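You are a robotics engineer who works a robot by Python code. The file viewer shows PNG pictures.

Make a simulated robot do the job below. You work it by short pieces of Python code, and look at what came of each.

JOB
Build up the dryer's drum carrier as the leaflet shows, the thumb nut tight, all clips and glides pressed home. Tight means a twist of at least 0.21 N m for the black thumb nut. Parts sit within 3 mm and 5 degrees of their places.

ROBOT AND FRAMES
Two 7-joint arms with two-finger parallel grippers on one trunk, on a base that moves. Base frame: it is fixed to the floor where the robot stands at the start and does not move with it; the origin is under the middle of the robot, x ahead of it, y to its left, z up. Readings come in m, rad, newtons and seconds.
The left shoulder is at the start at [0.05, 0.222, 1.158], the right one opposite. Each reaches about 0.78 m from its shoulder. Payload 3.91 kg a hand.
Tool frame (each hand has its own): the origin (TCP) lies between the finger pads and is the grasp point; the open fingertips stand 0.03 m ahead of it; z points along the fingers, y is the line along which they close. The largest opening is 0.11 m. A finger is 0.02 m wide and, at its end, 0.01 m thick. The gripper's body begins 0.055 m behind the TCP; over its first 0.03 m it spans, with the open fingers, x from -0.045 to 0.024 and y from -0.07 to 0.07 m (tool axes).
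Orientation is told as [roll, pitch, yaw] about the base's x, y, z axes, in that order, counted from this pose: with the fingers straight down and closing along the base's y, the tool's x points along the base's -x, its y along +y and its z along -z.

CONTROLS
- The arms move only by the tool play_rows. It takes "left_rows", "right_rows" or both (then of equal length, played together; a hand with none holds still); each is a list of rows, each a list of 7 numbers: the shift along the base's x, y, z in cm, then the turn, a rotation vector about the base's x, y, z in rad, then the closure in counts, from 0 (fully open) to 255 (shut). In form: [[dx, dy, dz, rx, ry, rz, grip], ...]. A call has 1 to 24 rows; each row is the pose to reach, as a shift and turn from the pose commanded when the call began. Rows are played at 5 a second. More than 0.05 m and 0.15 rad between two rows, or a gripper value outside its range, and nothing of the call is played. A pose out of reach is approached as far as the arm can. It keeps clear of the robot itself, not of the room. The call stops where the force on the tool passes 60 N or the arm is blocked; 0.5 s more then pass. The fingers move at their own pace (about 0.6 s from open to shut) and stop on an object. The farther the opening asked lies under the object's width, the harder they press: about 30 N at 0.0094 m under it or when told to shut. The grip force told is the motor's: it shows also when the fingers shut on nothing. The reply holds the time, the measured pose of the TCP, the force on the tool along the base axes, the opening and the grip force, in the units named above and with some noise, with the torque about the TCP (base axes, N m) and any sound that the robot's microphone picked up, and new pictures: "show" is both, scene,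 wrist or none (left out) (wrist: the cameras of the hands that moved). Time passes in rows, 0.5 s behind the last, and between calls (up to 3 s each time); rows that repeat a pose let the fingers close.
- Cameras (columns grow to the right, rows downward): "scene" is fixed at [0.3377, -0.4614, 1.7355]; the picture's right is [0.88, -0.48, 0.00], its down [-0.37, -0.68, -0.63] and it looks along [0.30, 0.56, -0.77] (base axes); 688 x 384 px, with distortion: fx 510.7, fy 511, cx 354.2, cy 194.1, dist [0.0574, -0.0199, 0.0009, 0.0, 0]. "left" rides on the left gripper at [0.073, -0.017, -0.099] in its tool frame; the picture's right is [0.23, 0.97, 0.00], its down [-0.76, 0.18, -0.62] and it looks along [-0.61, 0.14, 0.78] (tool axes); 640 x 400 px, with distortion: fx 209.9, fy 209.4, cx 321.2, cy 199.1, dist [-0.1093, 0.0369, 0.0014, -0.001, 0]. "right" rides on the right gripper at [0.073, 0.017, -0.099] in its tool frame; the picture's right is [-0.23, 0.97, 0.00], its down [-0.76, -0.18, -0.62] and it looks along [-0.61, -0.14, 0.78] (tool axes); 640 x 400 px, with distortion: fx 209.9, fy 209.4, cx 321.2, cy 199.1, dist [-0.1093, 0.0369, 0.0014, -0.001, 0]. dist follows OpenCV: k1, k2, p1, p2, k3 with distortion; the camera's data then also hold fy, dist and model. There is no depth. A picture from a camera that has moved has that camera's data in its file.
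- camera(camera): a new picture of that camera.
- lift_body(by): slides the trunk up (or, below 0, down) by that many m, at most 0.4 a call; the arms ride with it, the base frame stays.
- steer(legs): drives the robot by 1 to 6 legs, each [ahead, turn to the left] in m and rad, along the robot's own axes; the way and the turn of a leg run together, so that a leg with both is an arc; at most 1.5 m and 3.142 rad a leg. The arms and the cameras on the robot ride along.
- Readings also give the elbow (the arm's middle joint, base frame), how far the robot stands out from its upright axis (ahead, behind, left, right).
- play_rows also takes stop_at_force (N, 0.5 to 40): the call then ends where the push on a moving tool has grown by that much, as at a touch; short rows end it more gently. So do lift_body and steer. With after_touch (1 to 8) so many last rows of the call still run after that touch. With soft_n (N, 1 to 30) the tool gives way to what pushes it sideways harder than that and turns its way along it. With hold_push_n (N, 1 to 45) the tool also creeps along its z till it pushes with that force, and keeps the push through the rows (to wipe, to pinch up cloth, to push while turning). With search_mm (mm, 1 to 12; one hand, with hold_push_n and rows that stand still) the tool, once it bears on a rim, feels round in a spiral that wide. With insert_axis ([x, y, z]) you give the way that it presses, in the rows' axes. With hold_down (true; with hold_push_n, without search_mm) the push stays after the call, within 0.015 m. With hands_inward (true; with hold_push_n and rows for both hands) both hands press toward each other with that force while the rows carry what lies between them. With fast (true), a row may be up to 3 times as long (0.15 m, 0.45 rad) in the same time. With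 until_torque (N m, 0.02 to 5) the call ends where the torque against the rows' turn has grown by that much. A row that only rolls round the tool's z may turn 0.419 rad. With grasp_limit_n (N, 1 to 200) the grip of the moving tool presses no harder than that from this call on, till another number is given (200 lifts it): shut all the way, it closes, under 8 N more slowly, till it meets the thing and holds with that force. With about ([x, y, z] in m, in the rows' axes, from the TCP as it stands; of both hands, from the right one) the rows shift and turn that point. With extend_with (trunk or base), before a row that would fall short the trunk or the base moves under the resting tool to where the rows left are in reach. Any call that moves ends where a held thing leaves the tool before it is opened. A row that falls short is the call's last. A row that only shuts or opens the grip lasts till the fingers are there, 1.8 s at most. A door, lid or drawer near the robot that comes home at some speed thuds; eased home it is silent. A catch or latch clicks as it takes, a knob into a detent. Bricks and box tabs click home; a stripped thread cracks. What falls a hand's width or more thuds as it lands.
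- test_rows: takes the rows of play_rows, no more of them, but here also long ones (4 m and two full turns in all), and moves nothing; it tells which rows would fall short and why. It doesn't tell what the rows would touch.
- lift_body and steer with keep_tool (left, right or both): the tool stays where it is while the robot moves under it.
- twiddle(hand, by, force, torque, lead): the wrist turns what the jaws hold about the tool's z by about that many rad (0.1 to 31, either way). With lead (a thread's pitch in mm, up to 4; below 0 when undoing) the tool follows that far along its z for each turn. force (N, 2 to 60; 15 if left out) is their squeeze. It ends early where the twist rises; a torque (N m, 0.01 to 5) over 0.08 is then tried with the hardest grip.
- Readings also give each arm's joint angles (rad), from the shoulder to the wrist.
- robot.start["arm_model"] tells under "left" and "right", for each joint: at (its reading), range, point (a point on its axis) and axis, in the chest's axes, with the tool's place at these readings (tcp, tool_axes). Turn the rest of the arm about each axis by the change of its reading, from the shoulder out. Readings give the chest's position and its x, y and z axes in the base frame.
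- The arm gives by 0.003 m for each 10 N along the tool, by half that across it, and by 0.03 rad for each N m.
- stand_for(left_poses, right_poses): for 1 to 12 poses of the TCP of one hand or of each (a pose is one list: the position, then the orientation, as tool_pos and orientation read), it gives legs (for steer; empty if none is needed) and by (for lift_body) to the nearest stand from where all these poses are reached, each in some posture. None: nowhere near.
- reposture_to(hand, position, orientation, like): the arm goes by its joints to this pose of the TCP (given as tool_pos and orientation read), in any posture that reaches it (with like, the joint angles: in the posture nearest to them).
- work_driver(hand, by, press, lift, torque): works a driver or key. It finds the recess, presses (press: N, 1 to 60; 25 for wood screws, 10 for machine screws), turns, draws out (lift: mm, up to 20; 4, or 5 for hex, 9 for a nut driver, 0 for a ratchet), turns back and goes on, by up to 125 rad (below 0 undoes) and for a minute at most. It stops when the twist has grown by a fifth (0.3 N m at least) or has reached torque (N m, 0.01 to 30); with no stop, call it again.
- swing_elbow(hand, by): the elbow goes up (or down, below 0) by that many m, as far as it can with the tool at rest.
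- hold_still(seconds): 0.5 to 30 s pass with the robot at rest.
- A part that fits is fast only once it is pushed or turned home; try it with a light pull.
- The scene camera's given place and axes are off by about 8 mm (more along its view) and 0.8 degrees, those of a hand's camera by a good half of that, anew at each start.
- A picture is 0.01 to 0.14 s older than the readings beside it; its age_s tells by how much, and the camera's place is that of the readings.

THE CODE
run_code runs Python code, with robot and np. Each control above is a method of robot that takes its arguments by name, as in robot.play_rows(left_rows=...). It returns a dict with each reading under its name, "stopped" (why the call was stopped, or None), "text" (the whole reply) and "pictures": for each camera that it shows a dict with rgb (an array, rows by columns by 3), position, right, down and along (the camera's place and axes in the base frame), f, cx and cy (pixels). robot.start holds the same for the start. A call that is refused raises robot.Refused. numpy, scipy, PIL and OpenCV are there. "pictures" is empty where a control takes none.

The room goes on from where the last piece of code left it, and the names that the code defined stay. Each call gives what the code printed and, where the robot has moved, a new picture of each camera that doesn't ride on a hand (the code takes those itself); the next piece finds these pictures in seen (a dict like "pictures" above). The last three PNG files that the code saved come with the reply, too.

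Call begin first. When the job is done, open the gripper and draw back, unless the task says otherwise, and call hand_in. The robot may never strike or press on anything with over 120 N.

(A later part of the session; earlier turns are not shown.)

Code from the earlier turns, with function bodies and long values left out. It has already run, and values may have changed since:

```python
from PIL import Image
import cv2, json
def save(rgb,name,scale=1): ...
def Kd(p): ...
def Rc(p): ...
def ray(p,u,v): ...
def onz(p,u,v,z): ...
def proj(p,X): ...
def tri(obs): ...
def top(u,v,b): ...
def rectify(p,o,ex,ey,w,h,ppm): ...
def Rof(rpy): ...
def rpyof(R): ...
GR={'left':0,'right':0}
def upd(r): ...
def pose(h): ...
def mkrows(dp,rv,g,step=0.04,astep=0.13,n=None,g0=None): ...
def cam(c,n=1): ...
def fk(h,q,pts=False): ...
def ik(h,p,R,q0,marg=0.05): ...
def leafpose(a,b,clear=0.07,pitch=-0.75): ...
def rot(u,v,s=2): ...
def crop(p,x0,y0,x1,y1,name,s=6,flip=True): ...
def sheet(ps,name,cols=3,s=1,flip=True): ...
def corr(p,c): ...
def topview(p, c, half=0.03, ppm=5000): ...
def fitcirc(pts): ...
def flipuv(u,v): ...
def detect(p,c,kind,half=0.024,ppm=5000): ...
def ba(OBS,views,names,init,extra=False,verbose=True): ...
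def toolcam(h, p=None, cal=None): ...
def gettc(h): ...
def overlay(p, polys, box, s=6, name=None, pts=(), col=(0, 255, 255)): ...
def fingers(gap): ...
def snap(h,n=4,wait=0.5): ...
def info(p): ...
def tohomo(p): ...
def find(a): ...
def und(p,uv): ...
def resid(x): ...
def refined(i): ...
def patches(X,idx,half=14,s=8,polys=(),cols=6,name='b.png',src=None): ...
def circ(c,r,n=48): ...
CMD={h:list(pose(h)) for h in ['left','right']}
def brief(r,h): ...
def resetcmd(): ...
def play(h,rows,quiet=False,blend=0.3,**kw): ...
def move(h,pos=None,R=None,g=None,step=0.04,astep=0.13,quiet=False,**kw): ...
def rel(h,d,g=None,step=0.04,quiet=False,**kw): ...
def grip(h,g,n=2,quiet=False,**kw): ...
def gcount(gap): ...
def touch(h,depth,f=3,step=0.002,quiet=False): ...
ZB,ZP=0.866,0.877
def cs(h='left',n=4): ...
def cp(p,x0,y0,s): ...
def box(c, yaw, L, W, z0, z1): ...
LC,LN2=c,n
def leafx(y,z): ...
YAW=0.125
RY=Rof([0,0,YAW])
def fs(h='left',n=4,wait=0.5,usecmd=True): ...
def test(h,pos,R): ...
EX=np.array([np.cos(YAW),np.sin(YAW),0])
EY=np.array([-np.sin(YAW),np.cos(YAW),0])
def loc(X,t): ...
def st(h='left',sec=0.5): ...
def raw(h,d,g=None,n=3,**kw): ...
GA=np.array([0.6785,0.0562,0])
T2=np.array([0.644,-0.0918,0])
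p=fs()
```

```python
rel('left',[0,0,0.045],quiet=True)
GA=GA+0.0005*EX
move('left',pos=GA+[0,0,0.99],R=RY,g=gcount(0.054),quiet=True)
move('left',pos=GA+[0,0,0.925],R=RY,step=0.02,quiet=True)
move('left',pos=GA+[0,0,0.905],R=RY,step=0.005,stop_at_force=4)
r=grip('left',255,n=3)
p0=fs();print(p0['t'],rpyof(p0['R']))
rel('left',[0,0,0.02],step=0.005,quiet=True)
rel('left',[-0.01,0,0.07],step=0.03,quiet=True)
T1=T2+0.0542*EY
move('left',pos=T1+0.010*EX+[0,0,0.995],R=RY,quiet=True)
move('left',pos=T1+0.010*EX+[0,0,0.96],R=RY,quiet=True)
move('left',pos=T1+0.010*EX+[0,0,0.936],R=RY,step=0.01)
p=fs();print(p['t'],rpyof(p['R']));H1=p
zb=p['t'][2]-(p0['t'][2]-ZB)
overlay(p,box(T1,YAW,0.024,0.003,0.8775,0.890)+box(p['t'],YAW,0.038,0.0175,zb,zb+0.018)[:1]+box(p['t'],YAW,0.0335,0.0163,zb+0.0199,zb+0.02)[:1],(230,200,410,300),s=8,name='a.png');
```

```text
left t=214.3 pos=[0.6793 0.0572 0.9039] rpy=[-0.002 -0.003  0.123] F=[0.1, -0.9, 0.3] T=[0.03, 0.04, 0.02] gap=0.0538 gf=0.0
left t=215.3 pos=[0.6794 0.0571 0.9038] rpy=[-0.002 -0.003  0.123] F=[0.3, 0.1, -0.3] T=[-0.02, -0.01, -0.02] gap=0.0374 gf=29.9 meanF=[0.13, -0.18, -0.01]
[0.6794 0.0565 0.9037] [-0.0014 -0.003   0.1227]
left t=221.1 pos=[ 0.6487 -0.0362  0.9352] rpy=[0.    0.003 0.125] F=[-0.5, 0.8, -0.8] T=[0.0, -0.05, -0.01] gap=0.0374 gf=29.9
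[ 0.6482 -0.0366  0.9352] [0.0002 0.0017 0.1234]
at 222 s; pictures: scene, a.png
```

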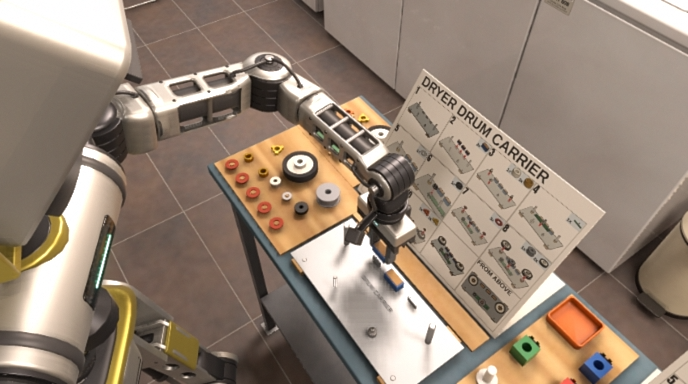

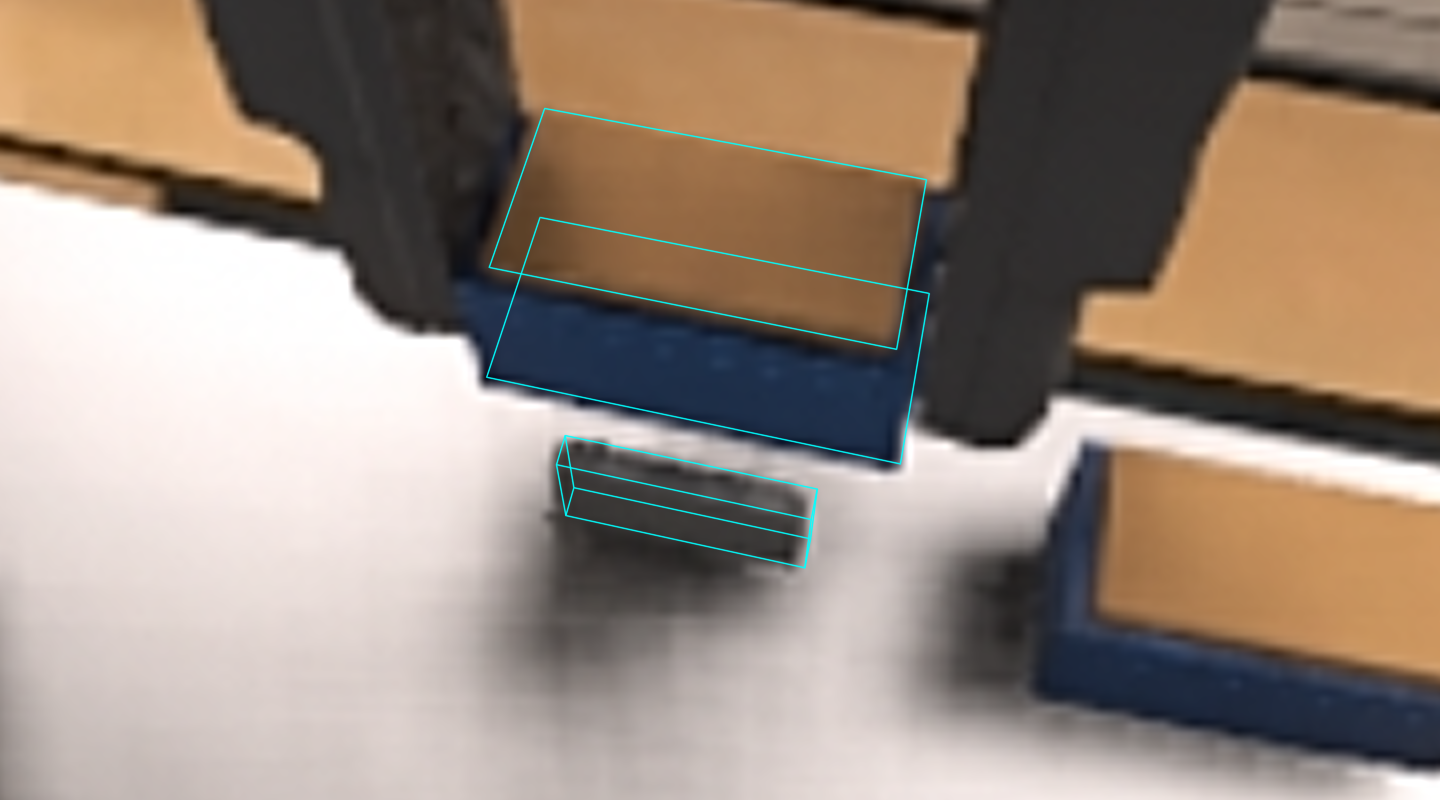

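```python
d=T1+0.0003*EX-p['t'];d[2]=0
rel('left',d,step=0.005,quiet=True)
r=rel('left',[0,0,-0.024],step=0.001,stop_at_force=9)
p=fs();print(p['t'],p['F']);crop(p,230,200,410,300,'b.png',8)
```

```text
left t=227.5 pos=[ 0.637  -0.0372  0.9152] rpy=[ 0.001 -0.002  0.125] F=[0.1, 2.7, 6.6] T=[0.1, -0.05, -0.03] gap=0.0374 gf=30.1 | heard: snap
[ 0.637  -0.0369  0.9148] [-0.07  3.83  6.97]
at 228 s; pictures: scene, b.png
```

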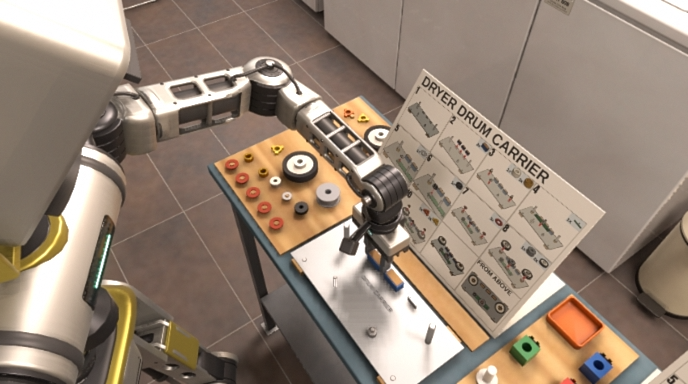

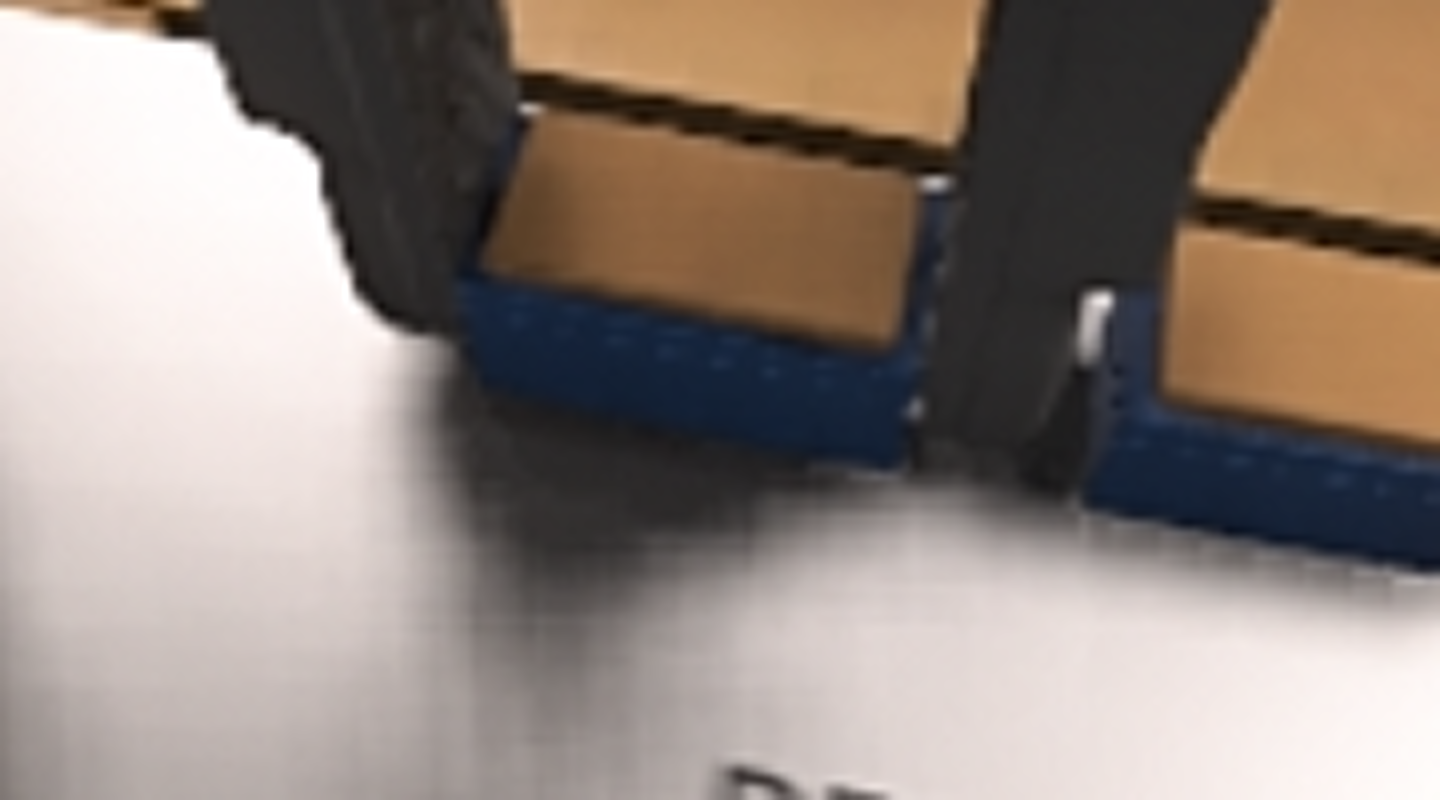

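```python
raw('left',[0,0.0008,0.0015])
resetcmd()
grip('left',gcount(0.0435))
rel('left',[0,0,0.02],step=0.005,quiet=True)
rel('left',[0,0,0.07],quiet=True)
move('left',pos=[0.66,0.25,1.01],R=RY,g=0,quiet=True)
move('left',pos=[0.735,0.26,0.98],R=RY)
V1=fs()
move('left',pos=[0.70,0.28,0.98],R=Rof([0,0,0.9]))
V2=fs()
im1,f=topview(V1,[0.74,0.215,0.887],0.05,7000);im2,f=topview(V2,[0.74,0.215,0.887],0.05,7000)
Image.fromarray(np.hstack([im1,im2])).save('a.png')
save(V1['rgb'][::-1,::-1].copy(),'b.png',2)
```

```text
left t=228.9 pos=[ 0.637  -0.0372  0.9153] rpy=[ 0.001 -0.002  0.125] F=[0.1, 3.2, 5.1] T=[0.07, -0.05, 0.02] gap=0.0374 gf=29.8 meanF=[0.3, 3.48, 4.28]
left t=230.1 pos=[ 0.6369 -0.0372  0.9153] rpy=[ 0.001 -0.002  0.125] F=[-0.5, -0.1, -0.5] T=[-0.01, -0.01, 0.03] gap=0.0436 gf=0.1 meanF=[0.24, 0.73, 0.17]
left t=236.4 pos=[0.7351 0.2595 0.9784] rpy=[0.001 0.001 0.124] F=[-0.7, 0.0, -1.2] T=[0.01, 0.02, 0.01] gap=0.1101 gf=0.1
left t=238.6 pos=[0.7002 0.2798 0.9806] rpy=[-0.001  0.001  0.908] F=[-0.7, 0.2, -1.0] T=[0.0, 0.0, -0.03] gap=0.1101 gf=0.1
at 239 s; pictures: scene, a.png, b.png
```

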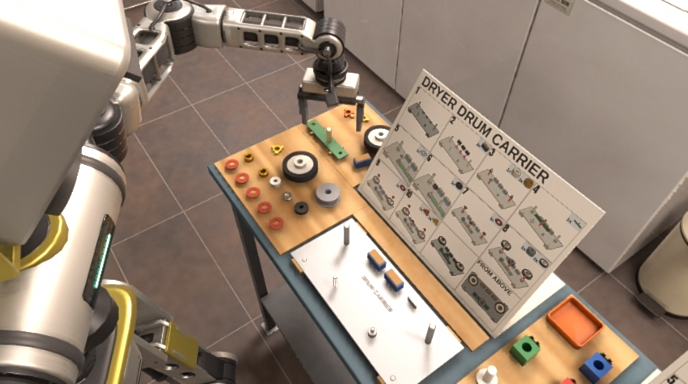

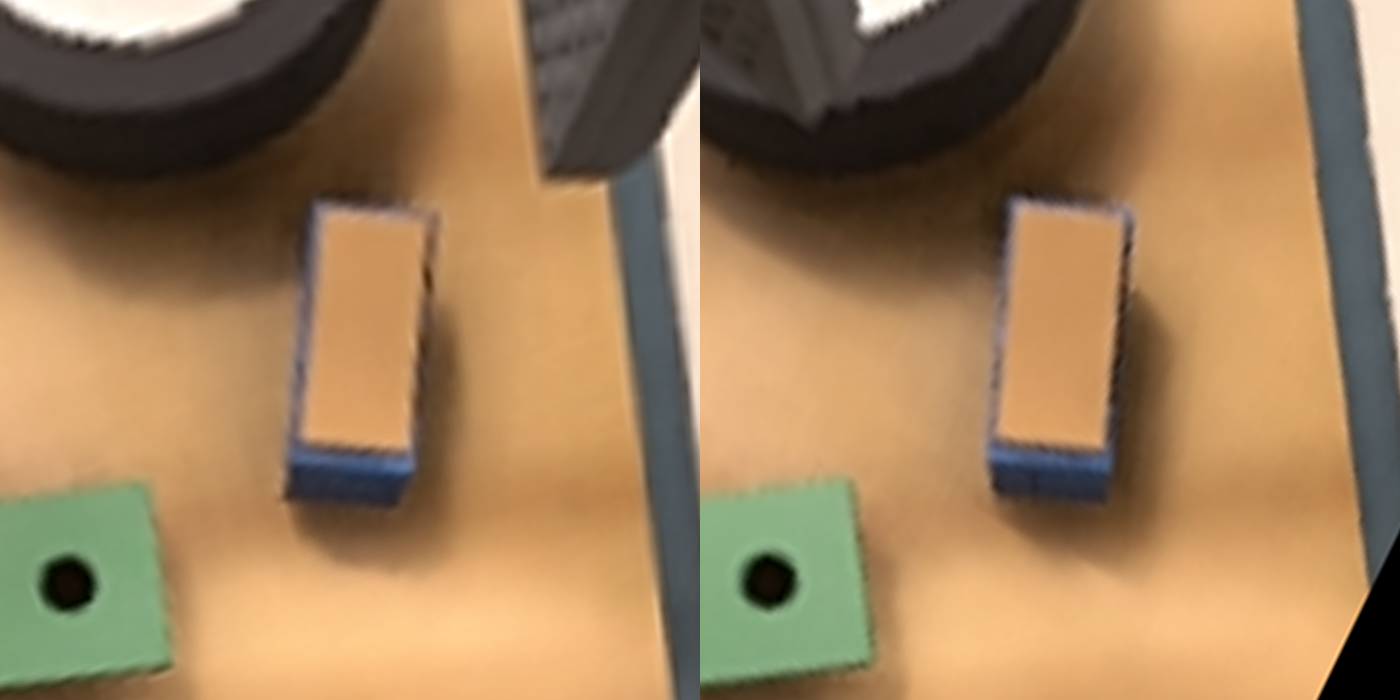

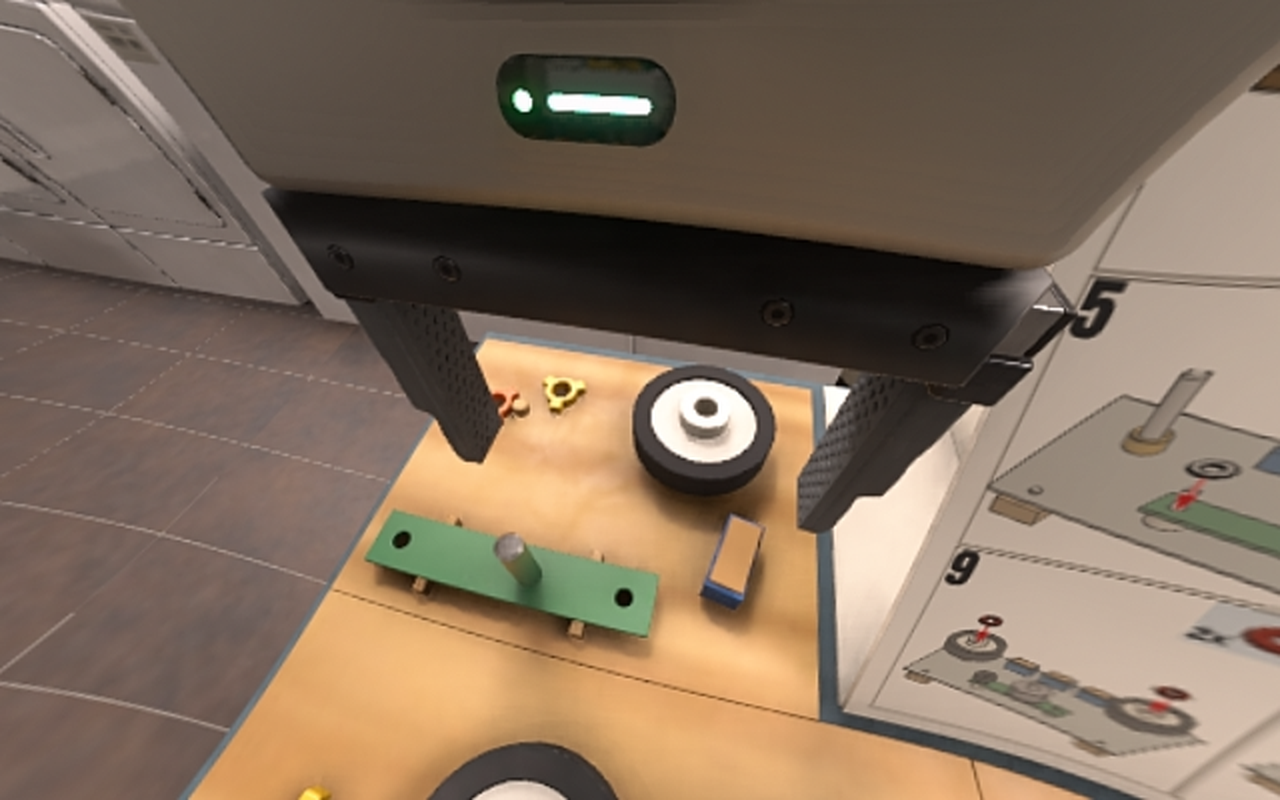

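```python
g=cp(V1,0,0,2)
# leaflet's left edge
def onleaf(p,u,v):
    o,w=ray(p,u,v);return o+w*((LC-o)@LN2)/(w@LN2)
print([onleaf(*g(u,v)) for u,v in [(840,708),(960,470),(1075,280)]])
GC=np.array([0.7429,0.2129,0]);yC=-0.081
RC=Rof([0,-0.6,yC]);zt=RC[:,2]
tipC=GC+[0,0,0.8785]      # fingertip centre
tcpC=tipC+0.003*np.array([np.cos(yC),np.sin(yC),0])-0.03*zt
print(tcpC)
test('left',tcpC,RC)
move('left',pos=[0.66,0.24,1.02],R=RC,g=gcount(0.036),quiet=True)
move('left',pos=tcpC+[-0.025,0,0.05],R=RC,quiet=True)
move('left',pos=tcpC+[-0.01,0,0.02],R=RC,step=0.01,stop_at_force=4)
p=fs();print(p['t'])
overlay(p,box(GC,yC+np.pi/2,0.038,0.0175,ZB,ZB+0.018)+box(GC,yC+np.pi/2,0.0335,0.0163,ZB+0.0209,ZB+0.021)[:1],(220,170,420,300),s=7,name='a.png');
save(p['rgb'][::-1,::-1].copy(),'b.png',2)
```

```text
[array([0.6975, 0.154 , 0.8682]), array([0.7566, 0.161 , 0.9713]), array([0.7863, 0.1578, 1.0218])]
[0.729  0.214  0.9033]
every row is in reach
left t=244.1 pos=[0.7191 0.2114 0.921 ] rpy=[ 0.    -0.597 -0.082] F=[-0.7, -0.6, -0.3] T=[0.01, -0.02, 0.02] gap=0.0355 gf=0.0
[0.7191 0.2121 0.9217]
at 245 s; pictures: scene, a.png, b.png
```

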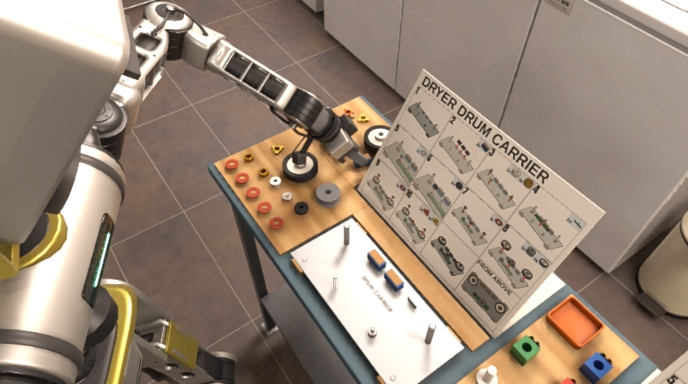

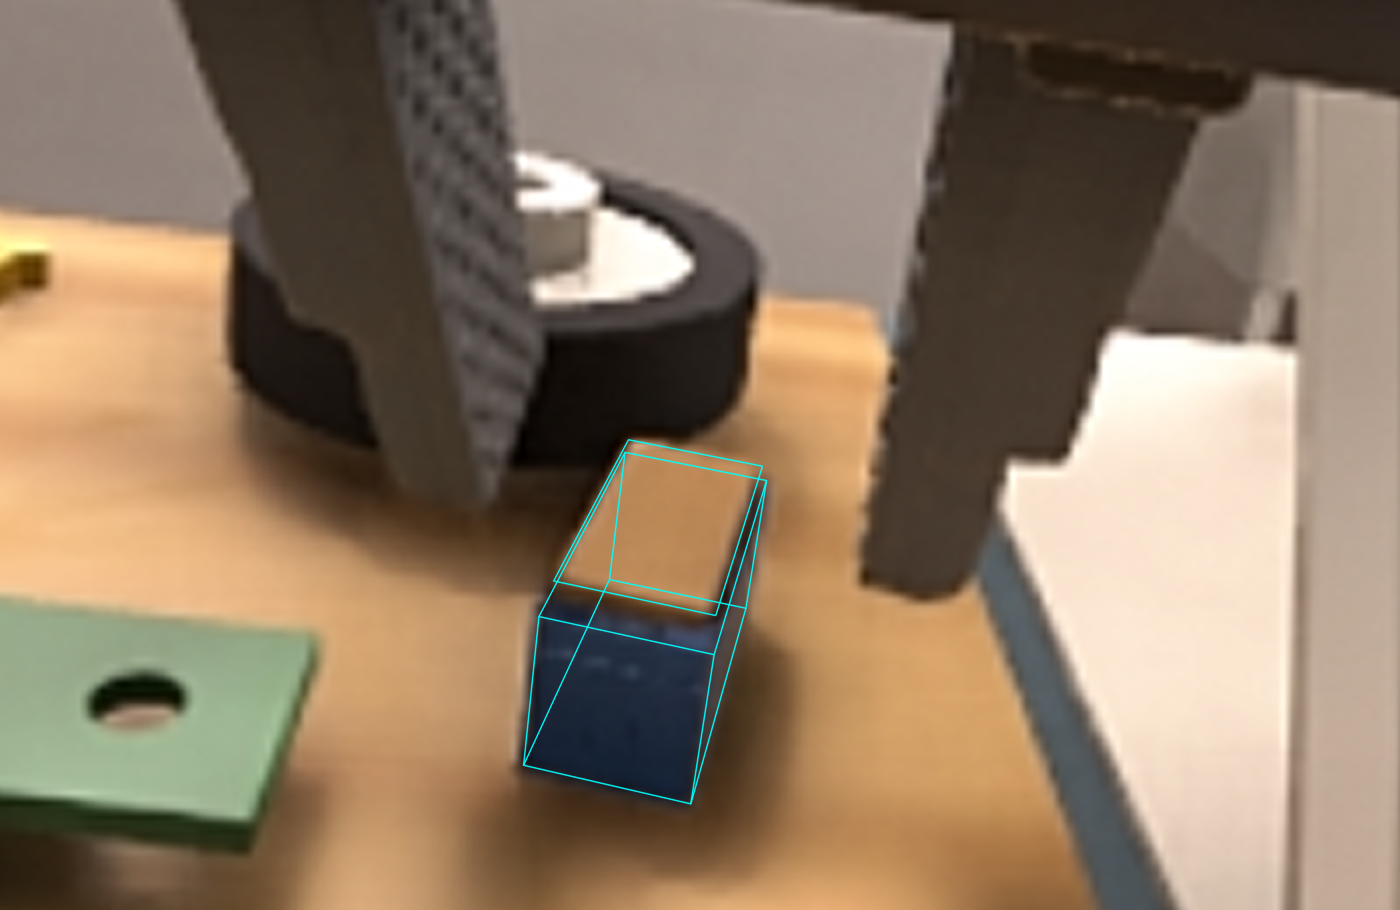

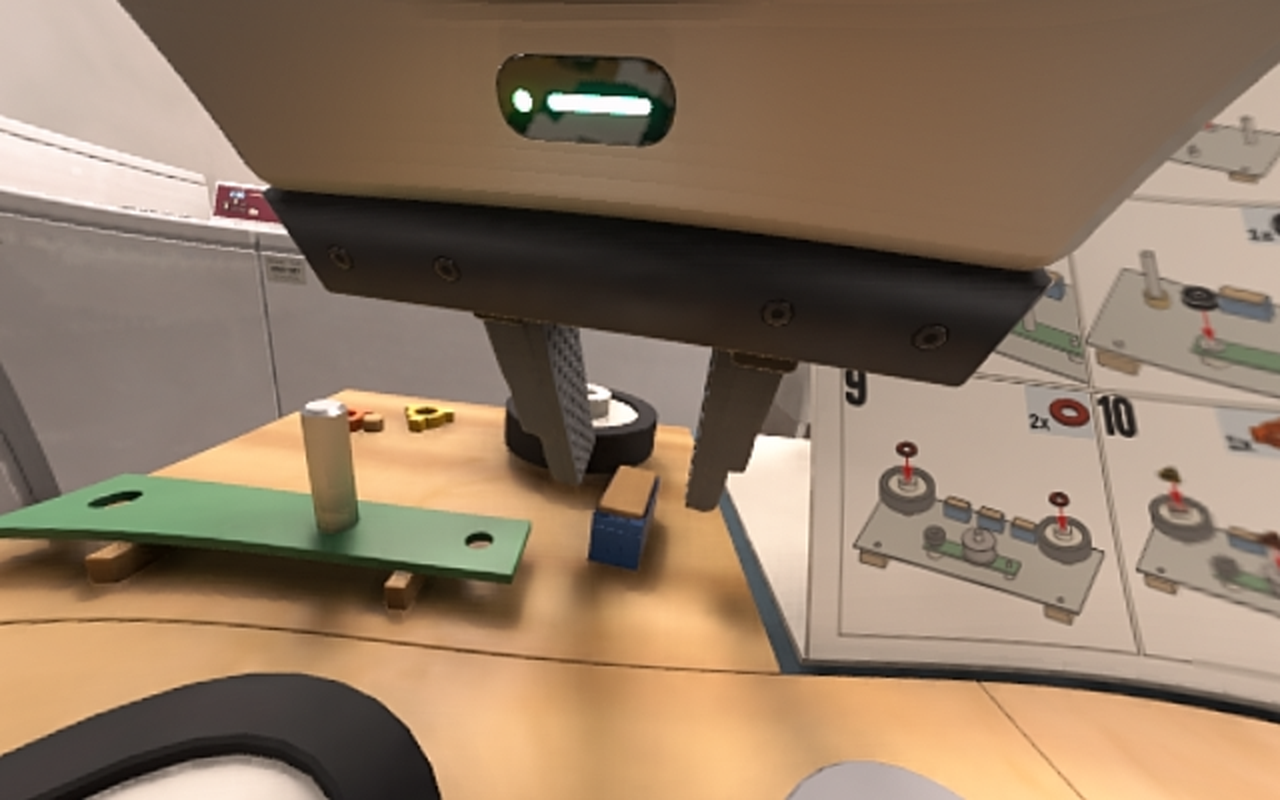

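```python
move('left',pos=tcpC+[-0.002,0,0],R=RC,step=0.004,stop_at_force=4)
grip('left',255,n=3)
p0=fs()
rel('left',[-0.005,0,0.02],step=0.005,quiet=True)
rel('left',[-0.075,-0.015,0.0],step=0.02,quiet=True)
r=rel('left',[0,0,-0.024],step=0.002,stop_at_force=2.5)
p1=fs();print(p0['t'],p1['t'])
grip('left',gcount(0.032))
rel('left',[-0.015,0,0.04],step=0.01,quiet=True)
GC2=GC+p1['t']-p0['t'];GC2[2]=0
yC2=yC+np.pi/2
move('left',pos=[0.64,0.21,1.0],R=Rof([0,0,0.6]),g=gcount(0.054),quiet=True)
move('left',pos=GC2+[0,0,0.97],R=Rof([0,0,yC2]),quiet=True)
move('left',pos=GC2+[0,0,0.93],R=Rof([0,0,yC2]),step=0.01,stop_at_force=4)
p=fs();print(p['t'],GC2)
overlay(p,box(GC2,yC2,0.038,0.0175,ZB,ZB+0.018)+box(GC2,yC2,0.0335,0.0163,ZB+0.0204,ZB+0.0205)[:1],(220,180,420,310),s=7,name='a.png');
```

```text
left t=246.1 pos=[0.7266 0.2143 0.9028] rpy=[-0.001 -0.598 -0.082] F=[0.2, -0.2, 0.8] T=[-0.02, -0.02, 0.01] gap=0.0355 gf=0.0
left t=247.1 pos=[0.7277 0.2156 0.9022] rpy=[-0.001 -0.598 -0.082] F=[0.7, -0.2, 0.4] T=[0.0, 0.02, -0.01] gap=0.0172 gf=30.4 meanF=[-0.13, 0.0, -0.13]
left t=253.1 pos=[0.6459 0.2001 0.9025] rpy=[-0.001 -0.598 -0.082] F=[-1.2, -0.1, 0.4] T=[0.0, 0.07, -0.01] gap=0.0172 gf=30.0 STOPPED: stopped in row 12 (left hand): the force on the tool changed by as much as was asked; the commanded pose now lies on the row's line, as far along as the tool got
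[0.7272 0.2147 0.9028] [0.6463 0.2003 0.9026]
left t=254.4 pos=[0.6463 0.1998 0.9025] rpy=[-0.001 -0.598 -0.082] F=[0.0, -0.2, -0.7] T=[-0.04, 0.0, -0.03] gap=0.0321 gf=0.1 meanF=[-0.3, 0.32, 0.08]
left t=261.4 pos=[0.6632 0.1981 0.9304] rpy=[ 0.002 -0.001  1.491] F=[0.0, -0.1, -0.2] T=[0.01, 0.0, 0.01] gap=0.0542 gf=0.0
[0.6627 0.1975 0.9301] [0.6619 0.1984 0.    ]
at 262 s; pictures: scene, a.png
```

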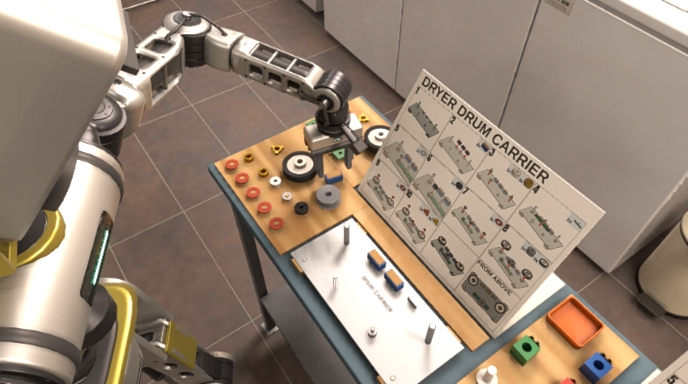

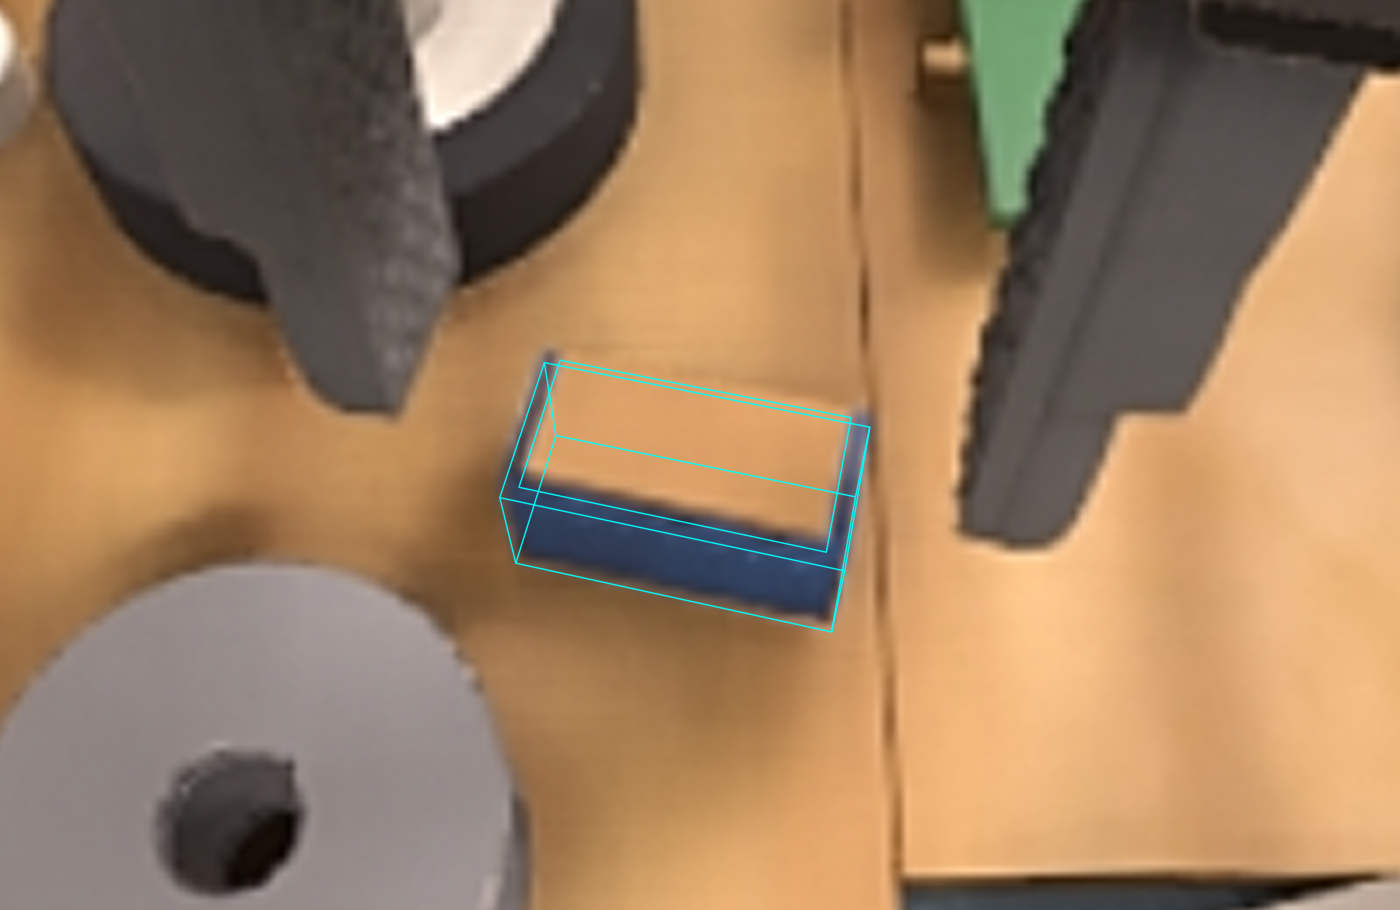

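```python
d=GC2+[0,0.0014,0]-p['t'];d[2]=0.905-p['t'][2]
rel('left',d,step=0.005,stop_at_force=4)
r=grip('left',255,n=3)
p0=fs();print(p0['t'],rpyof(p0['R']))
rel('left',[0,0,0.02],step=0.005,quiet=True)
rel('left',[-0.02,0,0.08],step=0.03,quiet=True)
T3=T2-0.0542*EY
move('left',pos=[0.62,0.1,1.005],R=RY,quiet=True)
move('left',pos=T3+0.010*EX+[0,0,1.0],R=RY,quiet=True)
move('left',pos=T3+0.010*EX+[0,0,0.96],R=RY,quiet=True)
move('left',pos=T3+0.010*EX+[0,0,0.936],R=RY,step=0.01)
p=fs();print(p['t'],rpyof(p['R']));H1=p
zb=p['t'][2]-(p0['t'][2]-ZB)
overlay(p,box(T3,YAW,0.024,0.003,0.8775,0.890)+box(p['t'],YAW,0.038,0.0175,zb,zb+0.018)[:1]+box(p['t'],YAW,0.0335,0.0163,zb+0.0204,zb+0.0205)[:1],(230,200,410,300),s=8,name='a.png');
```

```text
left t=263.5 pos=[0.6615 0.2    0.9041] rpy=[ 0.001 -0.002  1.49 ] F=[0.6, 0.4, 1.1] T=[-0.01, 0.01, -0.03] gap=0.0542 gf=0.0
left t=264.5 pos=[0.6612 0.2002 0.9046] rpy=[ 0.001 -0.004  1.49 ] F=[0.3, 1.0, 0.6] T=[0.01, 0.0, 0.01] gap=0.0375 gf=29.8 meanF=[-0.22, -0.06, -0.07]
[0.6612 0.2002 0.9044] [ 0.0037 -0.0031  1.4886]
left t=273.3 pos=[ 0.6616 -0.1446  0.9349] rpy=[ 0.001 -0.001  0.125] F=[0.3, -0.4, 0.2] T=[0.01, 0.02, 0.0] gap=0.0375 gf=30.2
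[ 0.6613 -0.1441  0.9351] [ 0.0035 -0.001   0.1241]
at 274 s; pictures: scene, a.png
```

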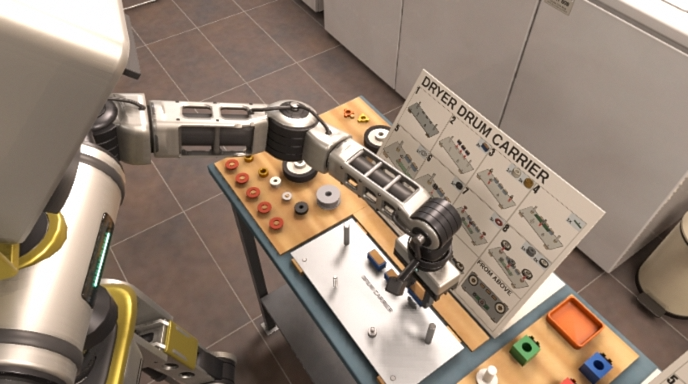

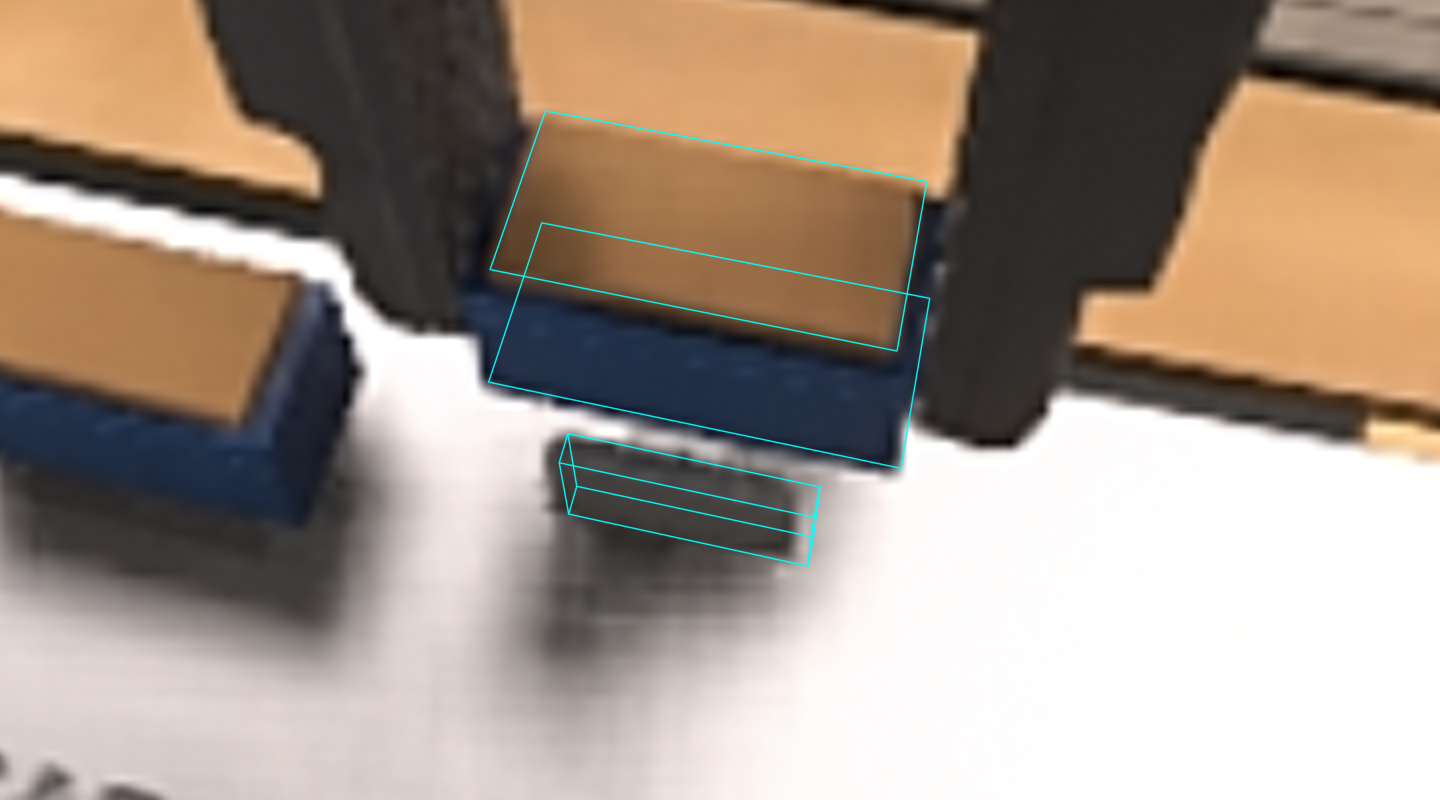

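```python
d=T3+0.0002*EX+0.0011*EY-p['t'];d[2]=0
rel('left',d,step=0.005,quiet=True)
r=rel('left',[0,0,-0.024],step=0.001,stop_at_force=9)
p=fs();print(p['t'],p['F']);crop(p,230,200,410,300,'b.png',8)
```

```text
left t=277.5 pos=[ 0.6499 -0.145   0.9307] rpy=[ 0.001 -0.003  0.125] F=[0.1, 0.0, 0.6] T=[-0.01, 0.01, 0.02] gap=0.0375 gf=29.6 STOPPED: stopped in row 11 (left hand): the force on the tool changed by as much as was asked; the commanded pose now lies on the row's line, as far along as the tool got
[ 0.6502 -0.1448  0.9305] [ 0.3  -0.15  0.87]
at 278 s; pictures: scene, b.png
```

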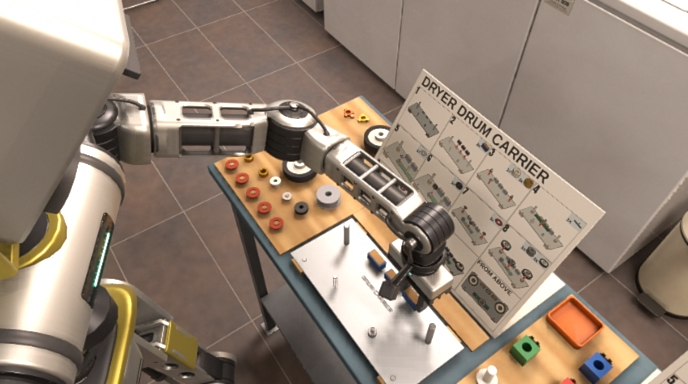

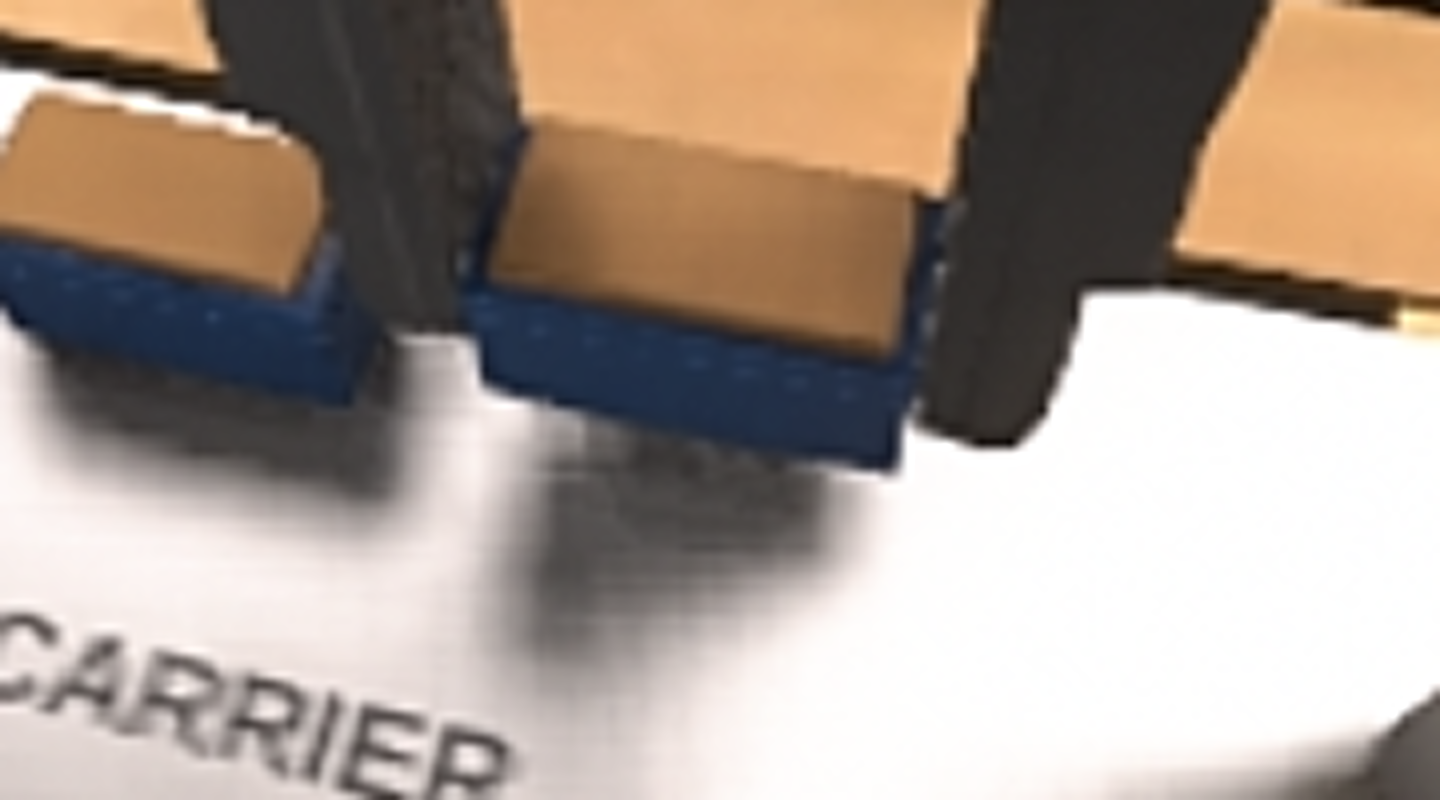

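```python
g=cp(p,230,200,8);zb=p['t'][2]-(p0['t'][2]-ZB)
print('held',loc(onz(*g(483,382),zb),p['t']),loc(onz(*g(897,472),zb),p['t']),zb)
print('nb bottom',loc(onz(*g(350,407),0.878),p['t']),loc(onz(*g(15,328),0.878),p['t']))
print('held felt',loc(onz(*g(884,356),zb+0.0205),p['t']),'nb felt',loc(onz(*g(290,295),0.878+0.0205),p['t']))
g=cp(H1,230,200,8);zb=H1['t'][2]-(p0['t'][2]-ZB)
print('H1 nb',loc(onz(*g(300,528),0.878),H1['t']),'tab',loc(onz(*g(548,508),0.878),H1['t']),loc(onz(*g(792,560),0.878),H1['t']),'felt',loc(onz(*g(240,427),0.8985),H1['t']))
```

```text
held [-8.8775 19.316 ] [ -9.141  -18.8743] 0.8921145015246622
nb bottom [-8.2953 35.0234] [-8.2597 72.415 ]
held felt [ -8.852  -15.9141] nb felt [-7.5074 37.383 ]
H1 nb [-19.9496  37.1188] tab [-12.2553  13.8564] [-12.1261 -10.6269] felt [-18.9799  38.8634]
at 278 s; pictures: none, as the robot has not moved
```

```python
rel('left',0.0011*EX-0.0006*EY+[0,0,0.004],step=0.002,quiet=True)
p=fs();print(p['t']);crop(p,230,200,410,300,'a.png',8)
r=rel('left',[0,0,-0.023],step=0.001,stop_at_force=9)
p=fs();print(p['t'],p['F']);crop(p,230,200,410,300,'b.png',8)
```

```text
[ 0.6517 -0.1446  0.9337]
left t=284.4 pos=[ 0.65   -0.1442  0.9168] rpy=[ 0.001 -0.003  0.125] F=[-0.3, 0.1, 1.2] T=[0.0, -0.01, -0.02] gap=0.0375 gf=30.1 STOPPED: stopped in row 23 (left hand): the force on the tool changed by as much as was asked; the commanded pose now lies on the row's line, as far along as the tool got | heard: snap
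[ 0.6501 -0.1445  0.9165] [ 0.34 -0.17 -0.1 ]
at 285 s; pictures: scene, a.png, b.png
```

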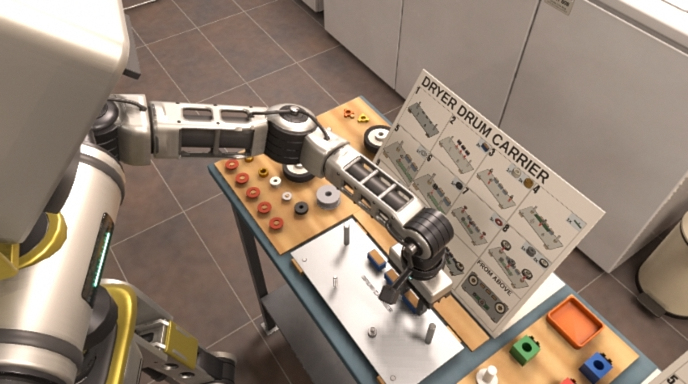

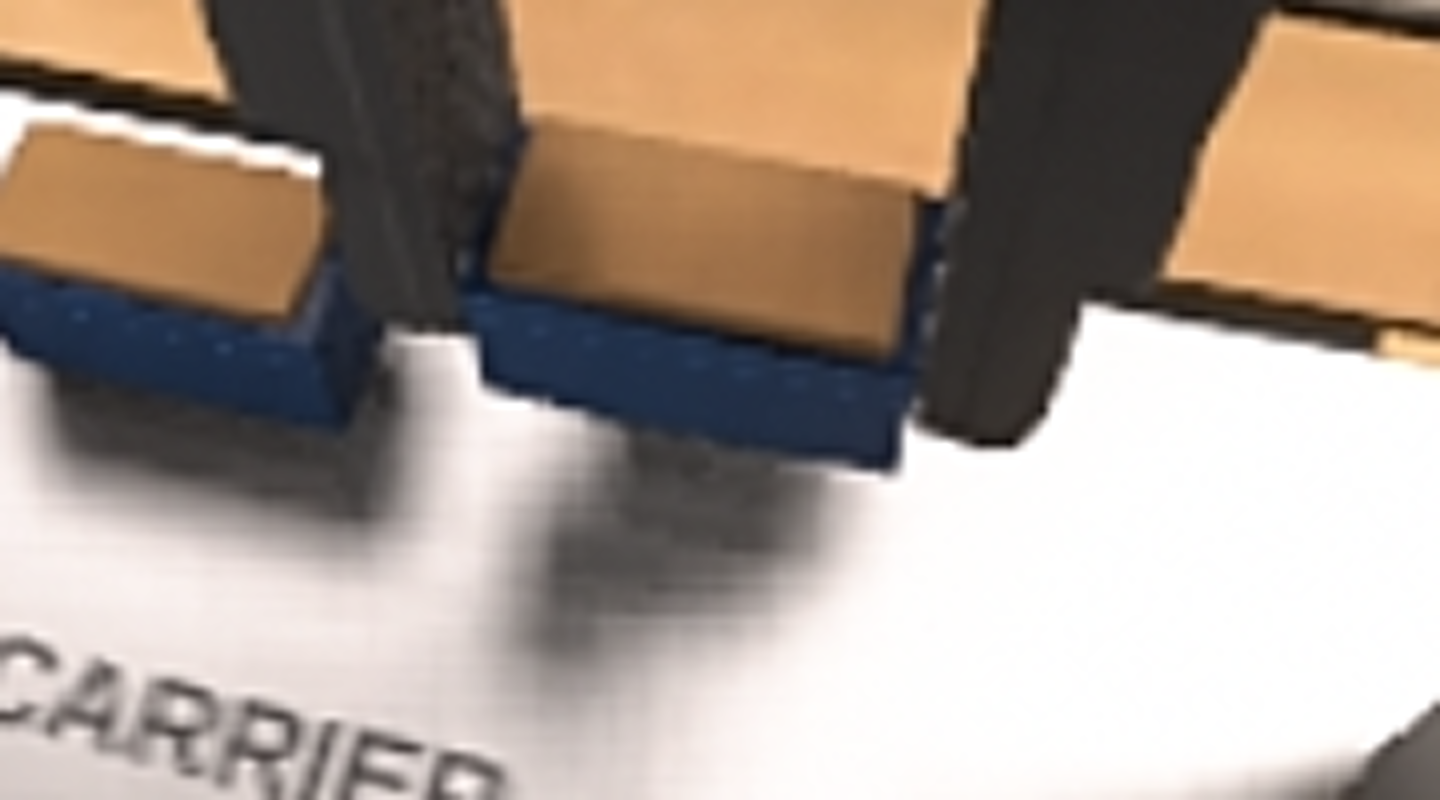

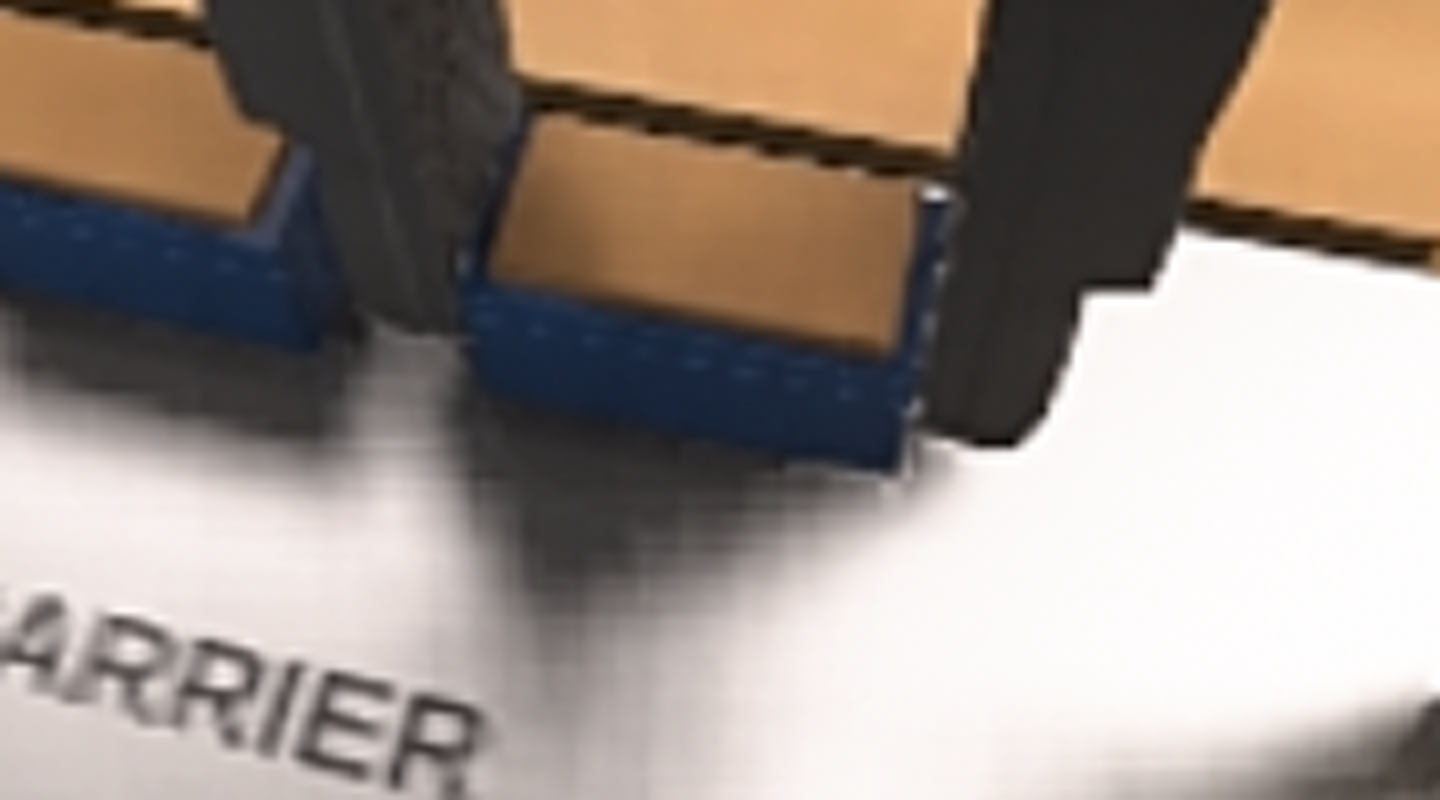

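```python
grip('left',gcount(0.0435))
rel('left',[0,0,0.02],step=0.005,quiet=True)
rel('left',[0,0,0.06],quiet=True)
PIN={'R':np.array([0.6363,-0.2171,0.941]),'L':np.array([0.6056,0.0296,0.939]),'S':np.array([0.5425,-0.0465,0.908]),'P':np.array([0.557,-0.162,0.895])}
PVW={}
for k in ['R','P','S','L']:
    X=PIN[k]
    move('left',pos=[X[0],X[1],1.0],R=RY,g=255,quiet=True)
    move('left',pos=[X[0],X[1],X[2]+0.042],R=RY,quiet=True)
    r=rel('left',[0,0,-0.02],step=0.001,stop_at_force=2.5,quiet=True)
    p=fs();print(k,'top',p['t'][2]-0.03,p['F'])
    rel('left',[0,0,0.01],step=0.005,quiet=True)
    move('left',pos=[X[0]+0.005,X[1],p['t'][2]+0.012],R=RY,g=gcount(0.05),quiet=True)
    PVW[k]=fs()
    move('left',pos=[X[0],X[1],1.0],R=RY,quiet=True)
sheet([cv2.resize(PVW[k]['rgb'][::-1,::-1][215:305,270:370],None,fx=7,fy=7,interpolation=cv2.INTER_CUBIC) for k in PVW],'a.png',cols=2)
```

```text
left t=285.6 pos=[ 0.65   -0.1441  0.9169] rpy=[ 0.001 -0.003  0.125] F=[-0.3, -0.1, -0.9] T=[0.02, -0.01, -0.01] gap=0.0434 gf=0.0 meanF=[-0.51, -0.48, 0.36]
left t=292.4 pos=[ 0.6366 -0.2175  0.9711] rpy=[-0.001  0.005  0.126] F=[-0.5, 0.1, 1.0] T=[0.0, -0.03, 0.01] gap=0.0 gf=24.1 STOPPED: stopped in row 15 (left hand): the force on the tool changed by as much as was asked; the commanded pose now lies on the row's line, as far along as the tool got
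R top 0.9410307264269738 [ 0.12  0.12 -0.04]
left t=300.2 pos=[ 0.5567 -0.1616  0.9295] rpy=[-0.002  0.     0.122] F=[0.4, 0.3, -0.3] T=[0.02, 0.01, -0.02] gap=0.0 gf=23.0 STOPPED: stopped in row 11 (left hand): the force on the tool changed by as much as was asked; the commanded pose now lies on the row's line, as far along as the tool got
P top 0.8998036744271991 [-0.32  0.2   0.22]
left t=308.1 pos=[ 0.541  -0.0485  0.9417] rpy=[ 0.    -0.002  0.122] F=[-1.0, 0.7, 0.2] T=[0.02, 0.05, 0.03] gap=0.0 gf=23.4 STOPPED: stopped in row 11 (left hand): the force on the tool changed by as much as was asked; the commanded pose now lies on the row's line, as far along as the tool got
S top 0.9115610172017429 [ 0.04  0.29 -0.15]
left t=316.0 pos=[0.6064 0.0296 0.9712] rpy=[-0.002  0.     0.121] F=[0.9, 0.7, -0.4] T=[0.0, 0.0, -0.01] gap=0.0 gf=22.6 STOPPED: stopped in row 11 (left hand): the force on the tool changed by as much as was asked; the commanded pose now lies on the row's line, as far along as the tool got
L top 0.9411835994663871 [ 0.1  -0.26  0.25]
at 319 s; pictures: scene, a.png
```

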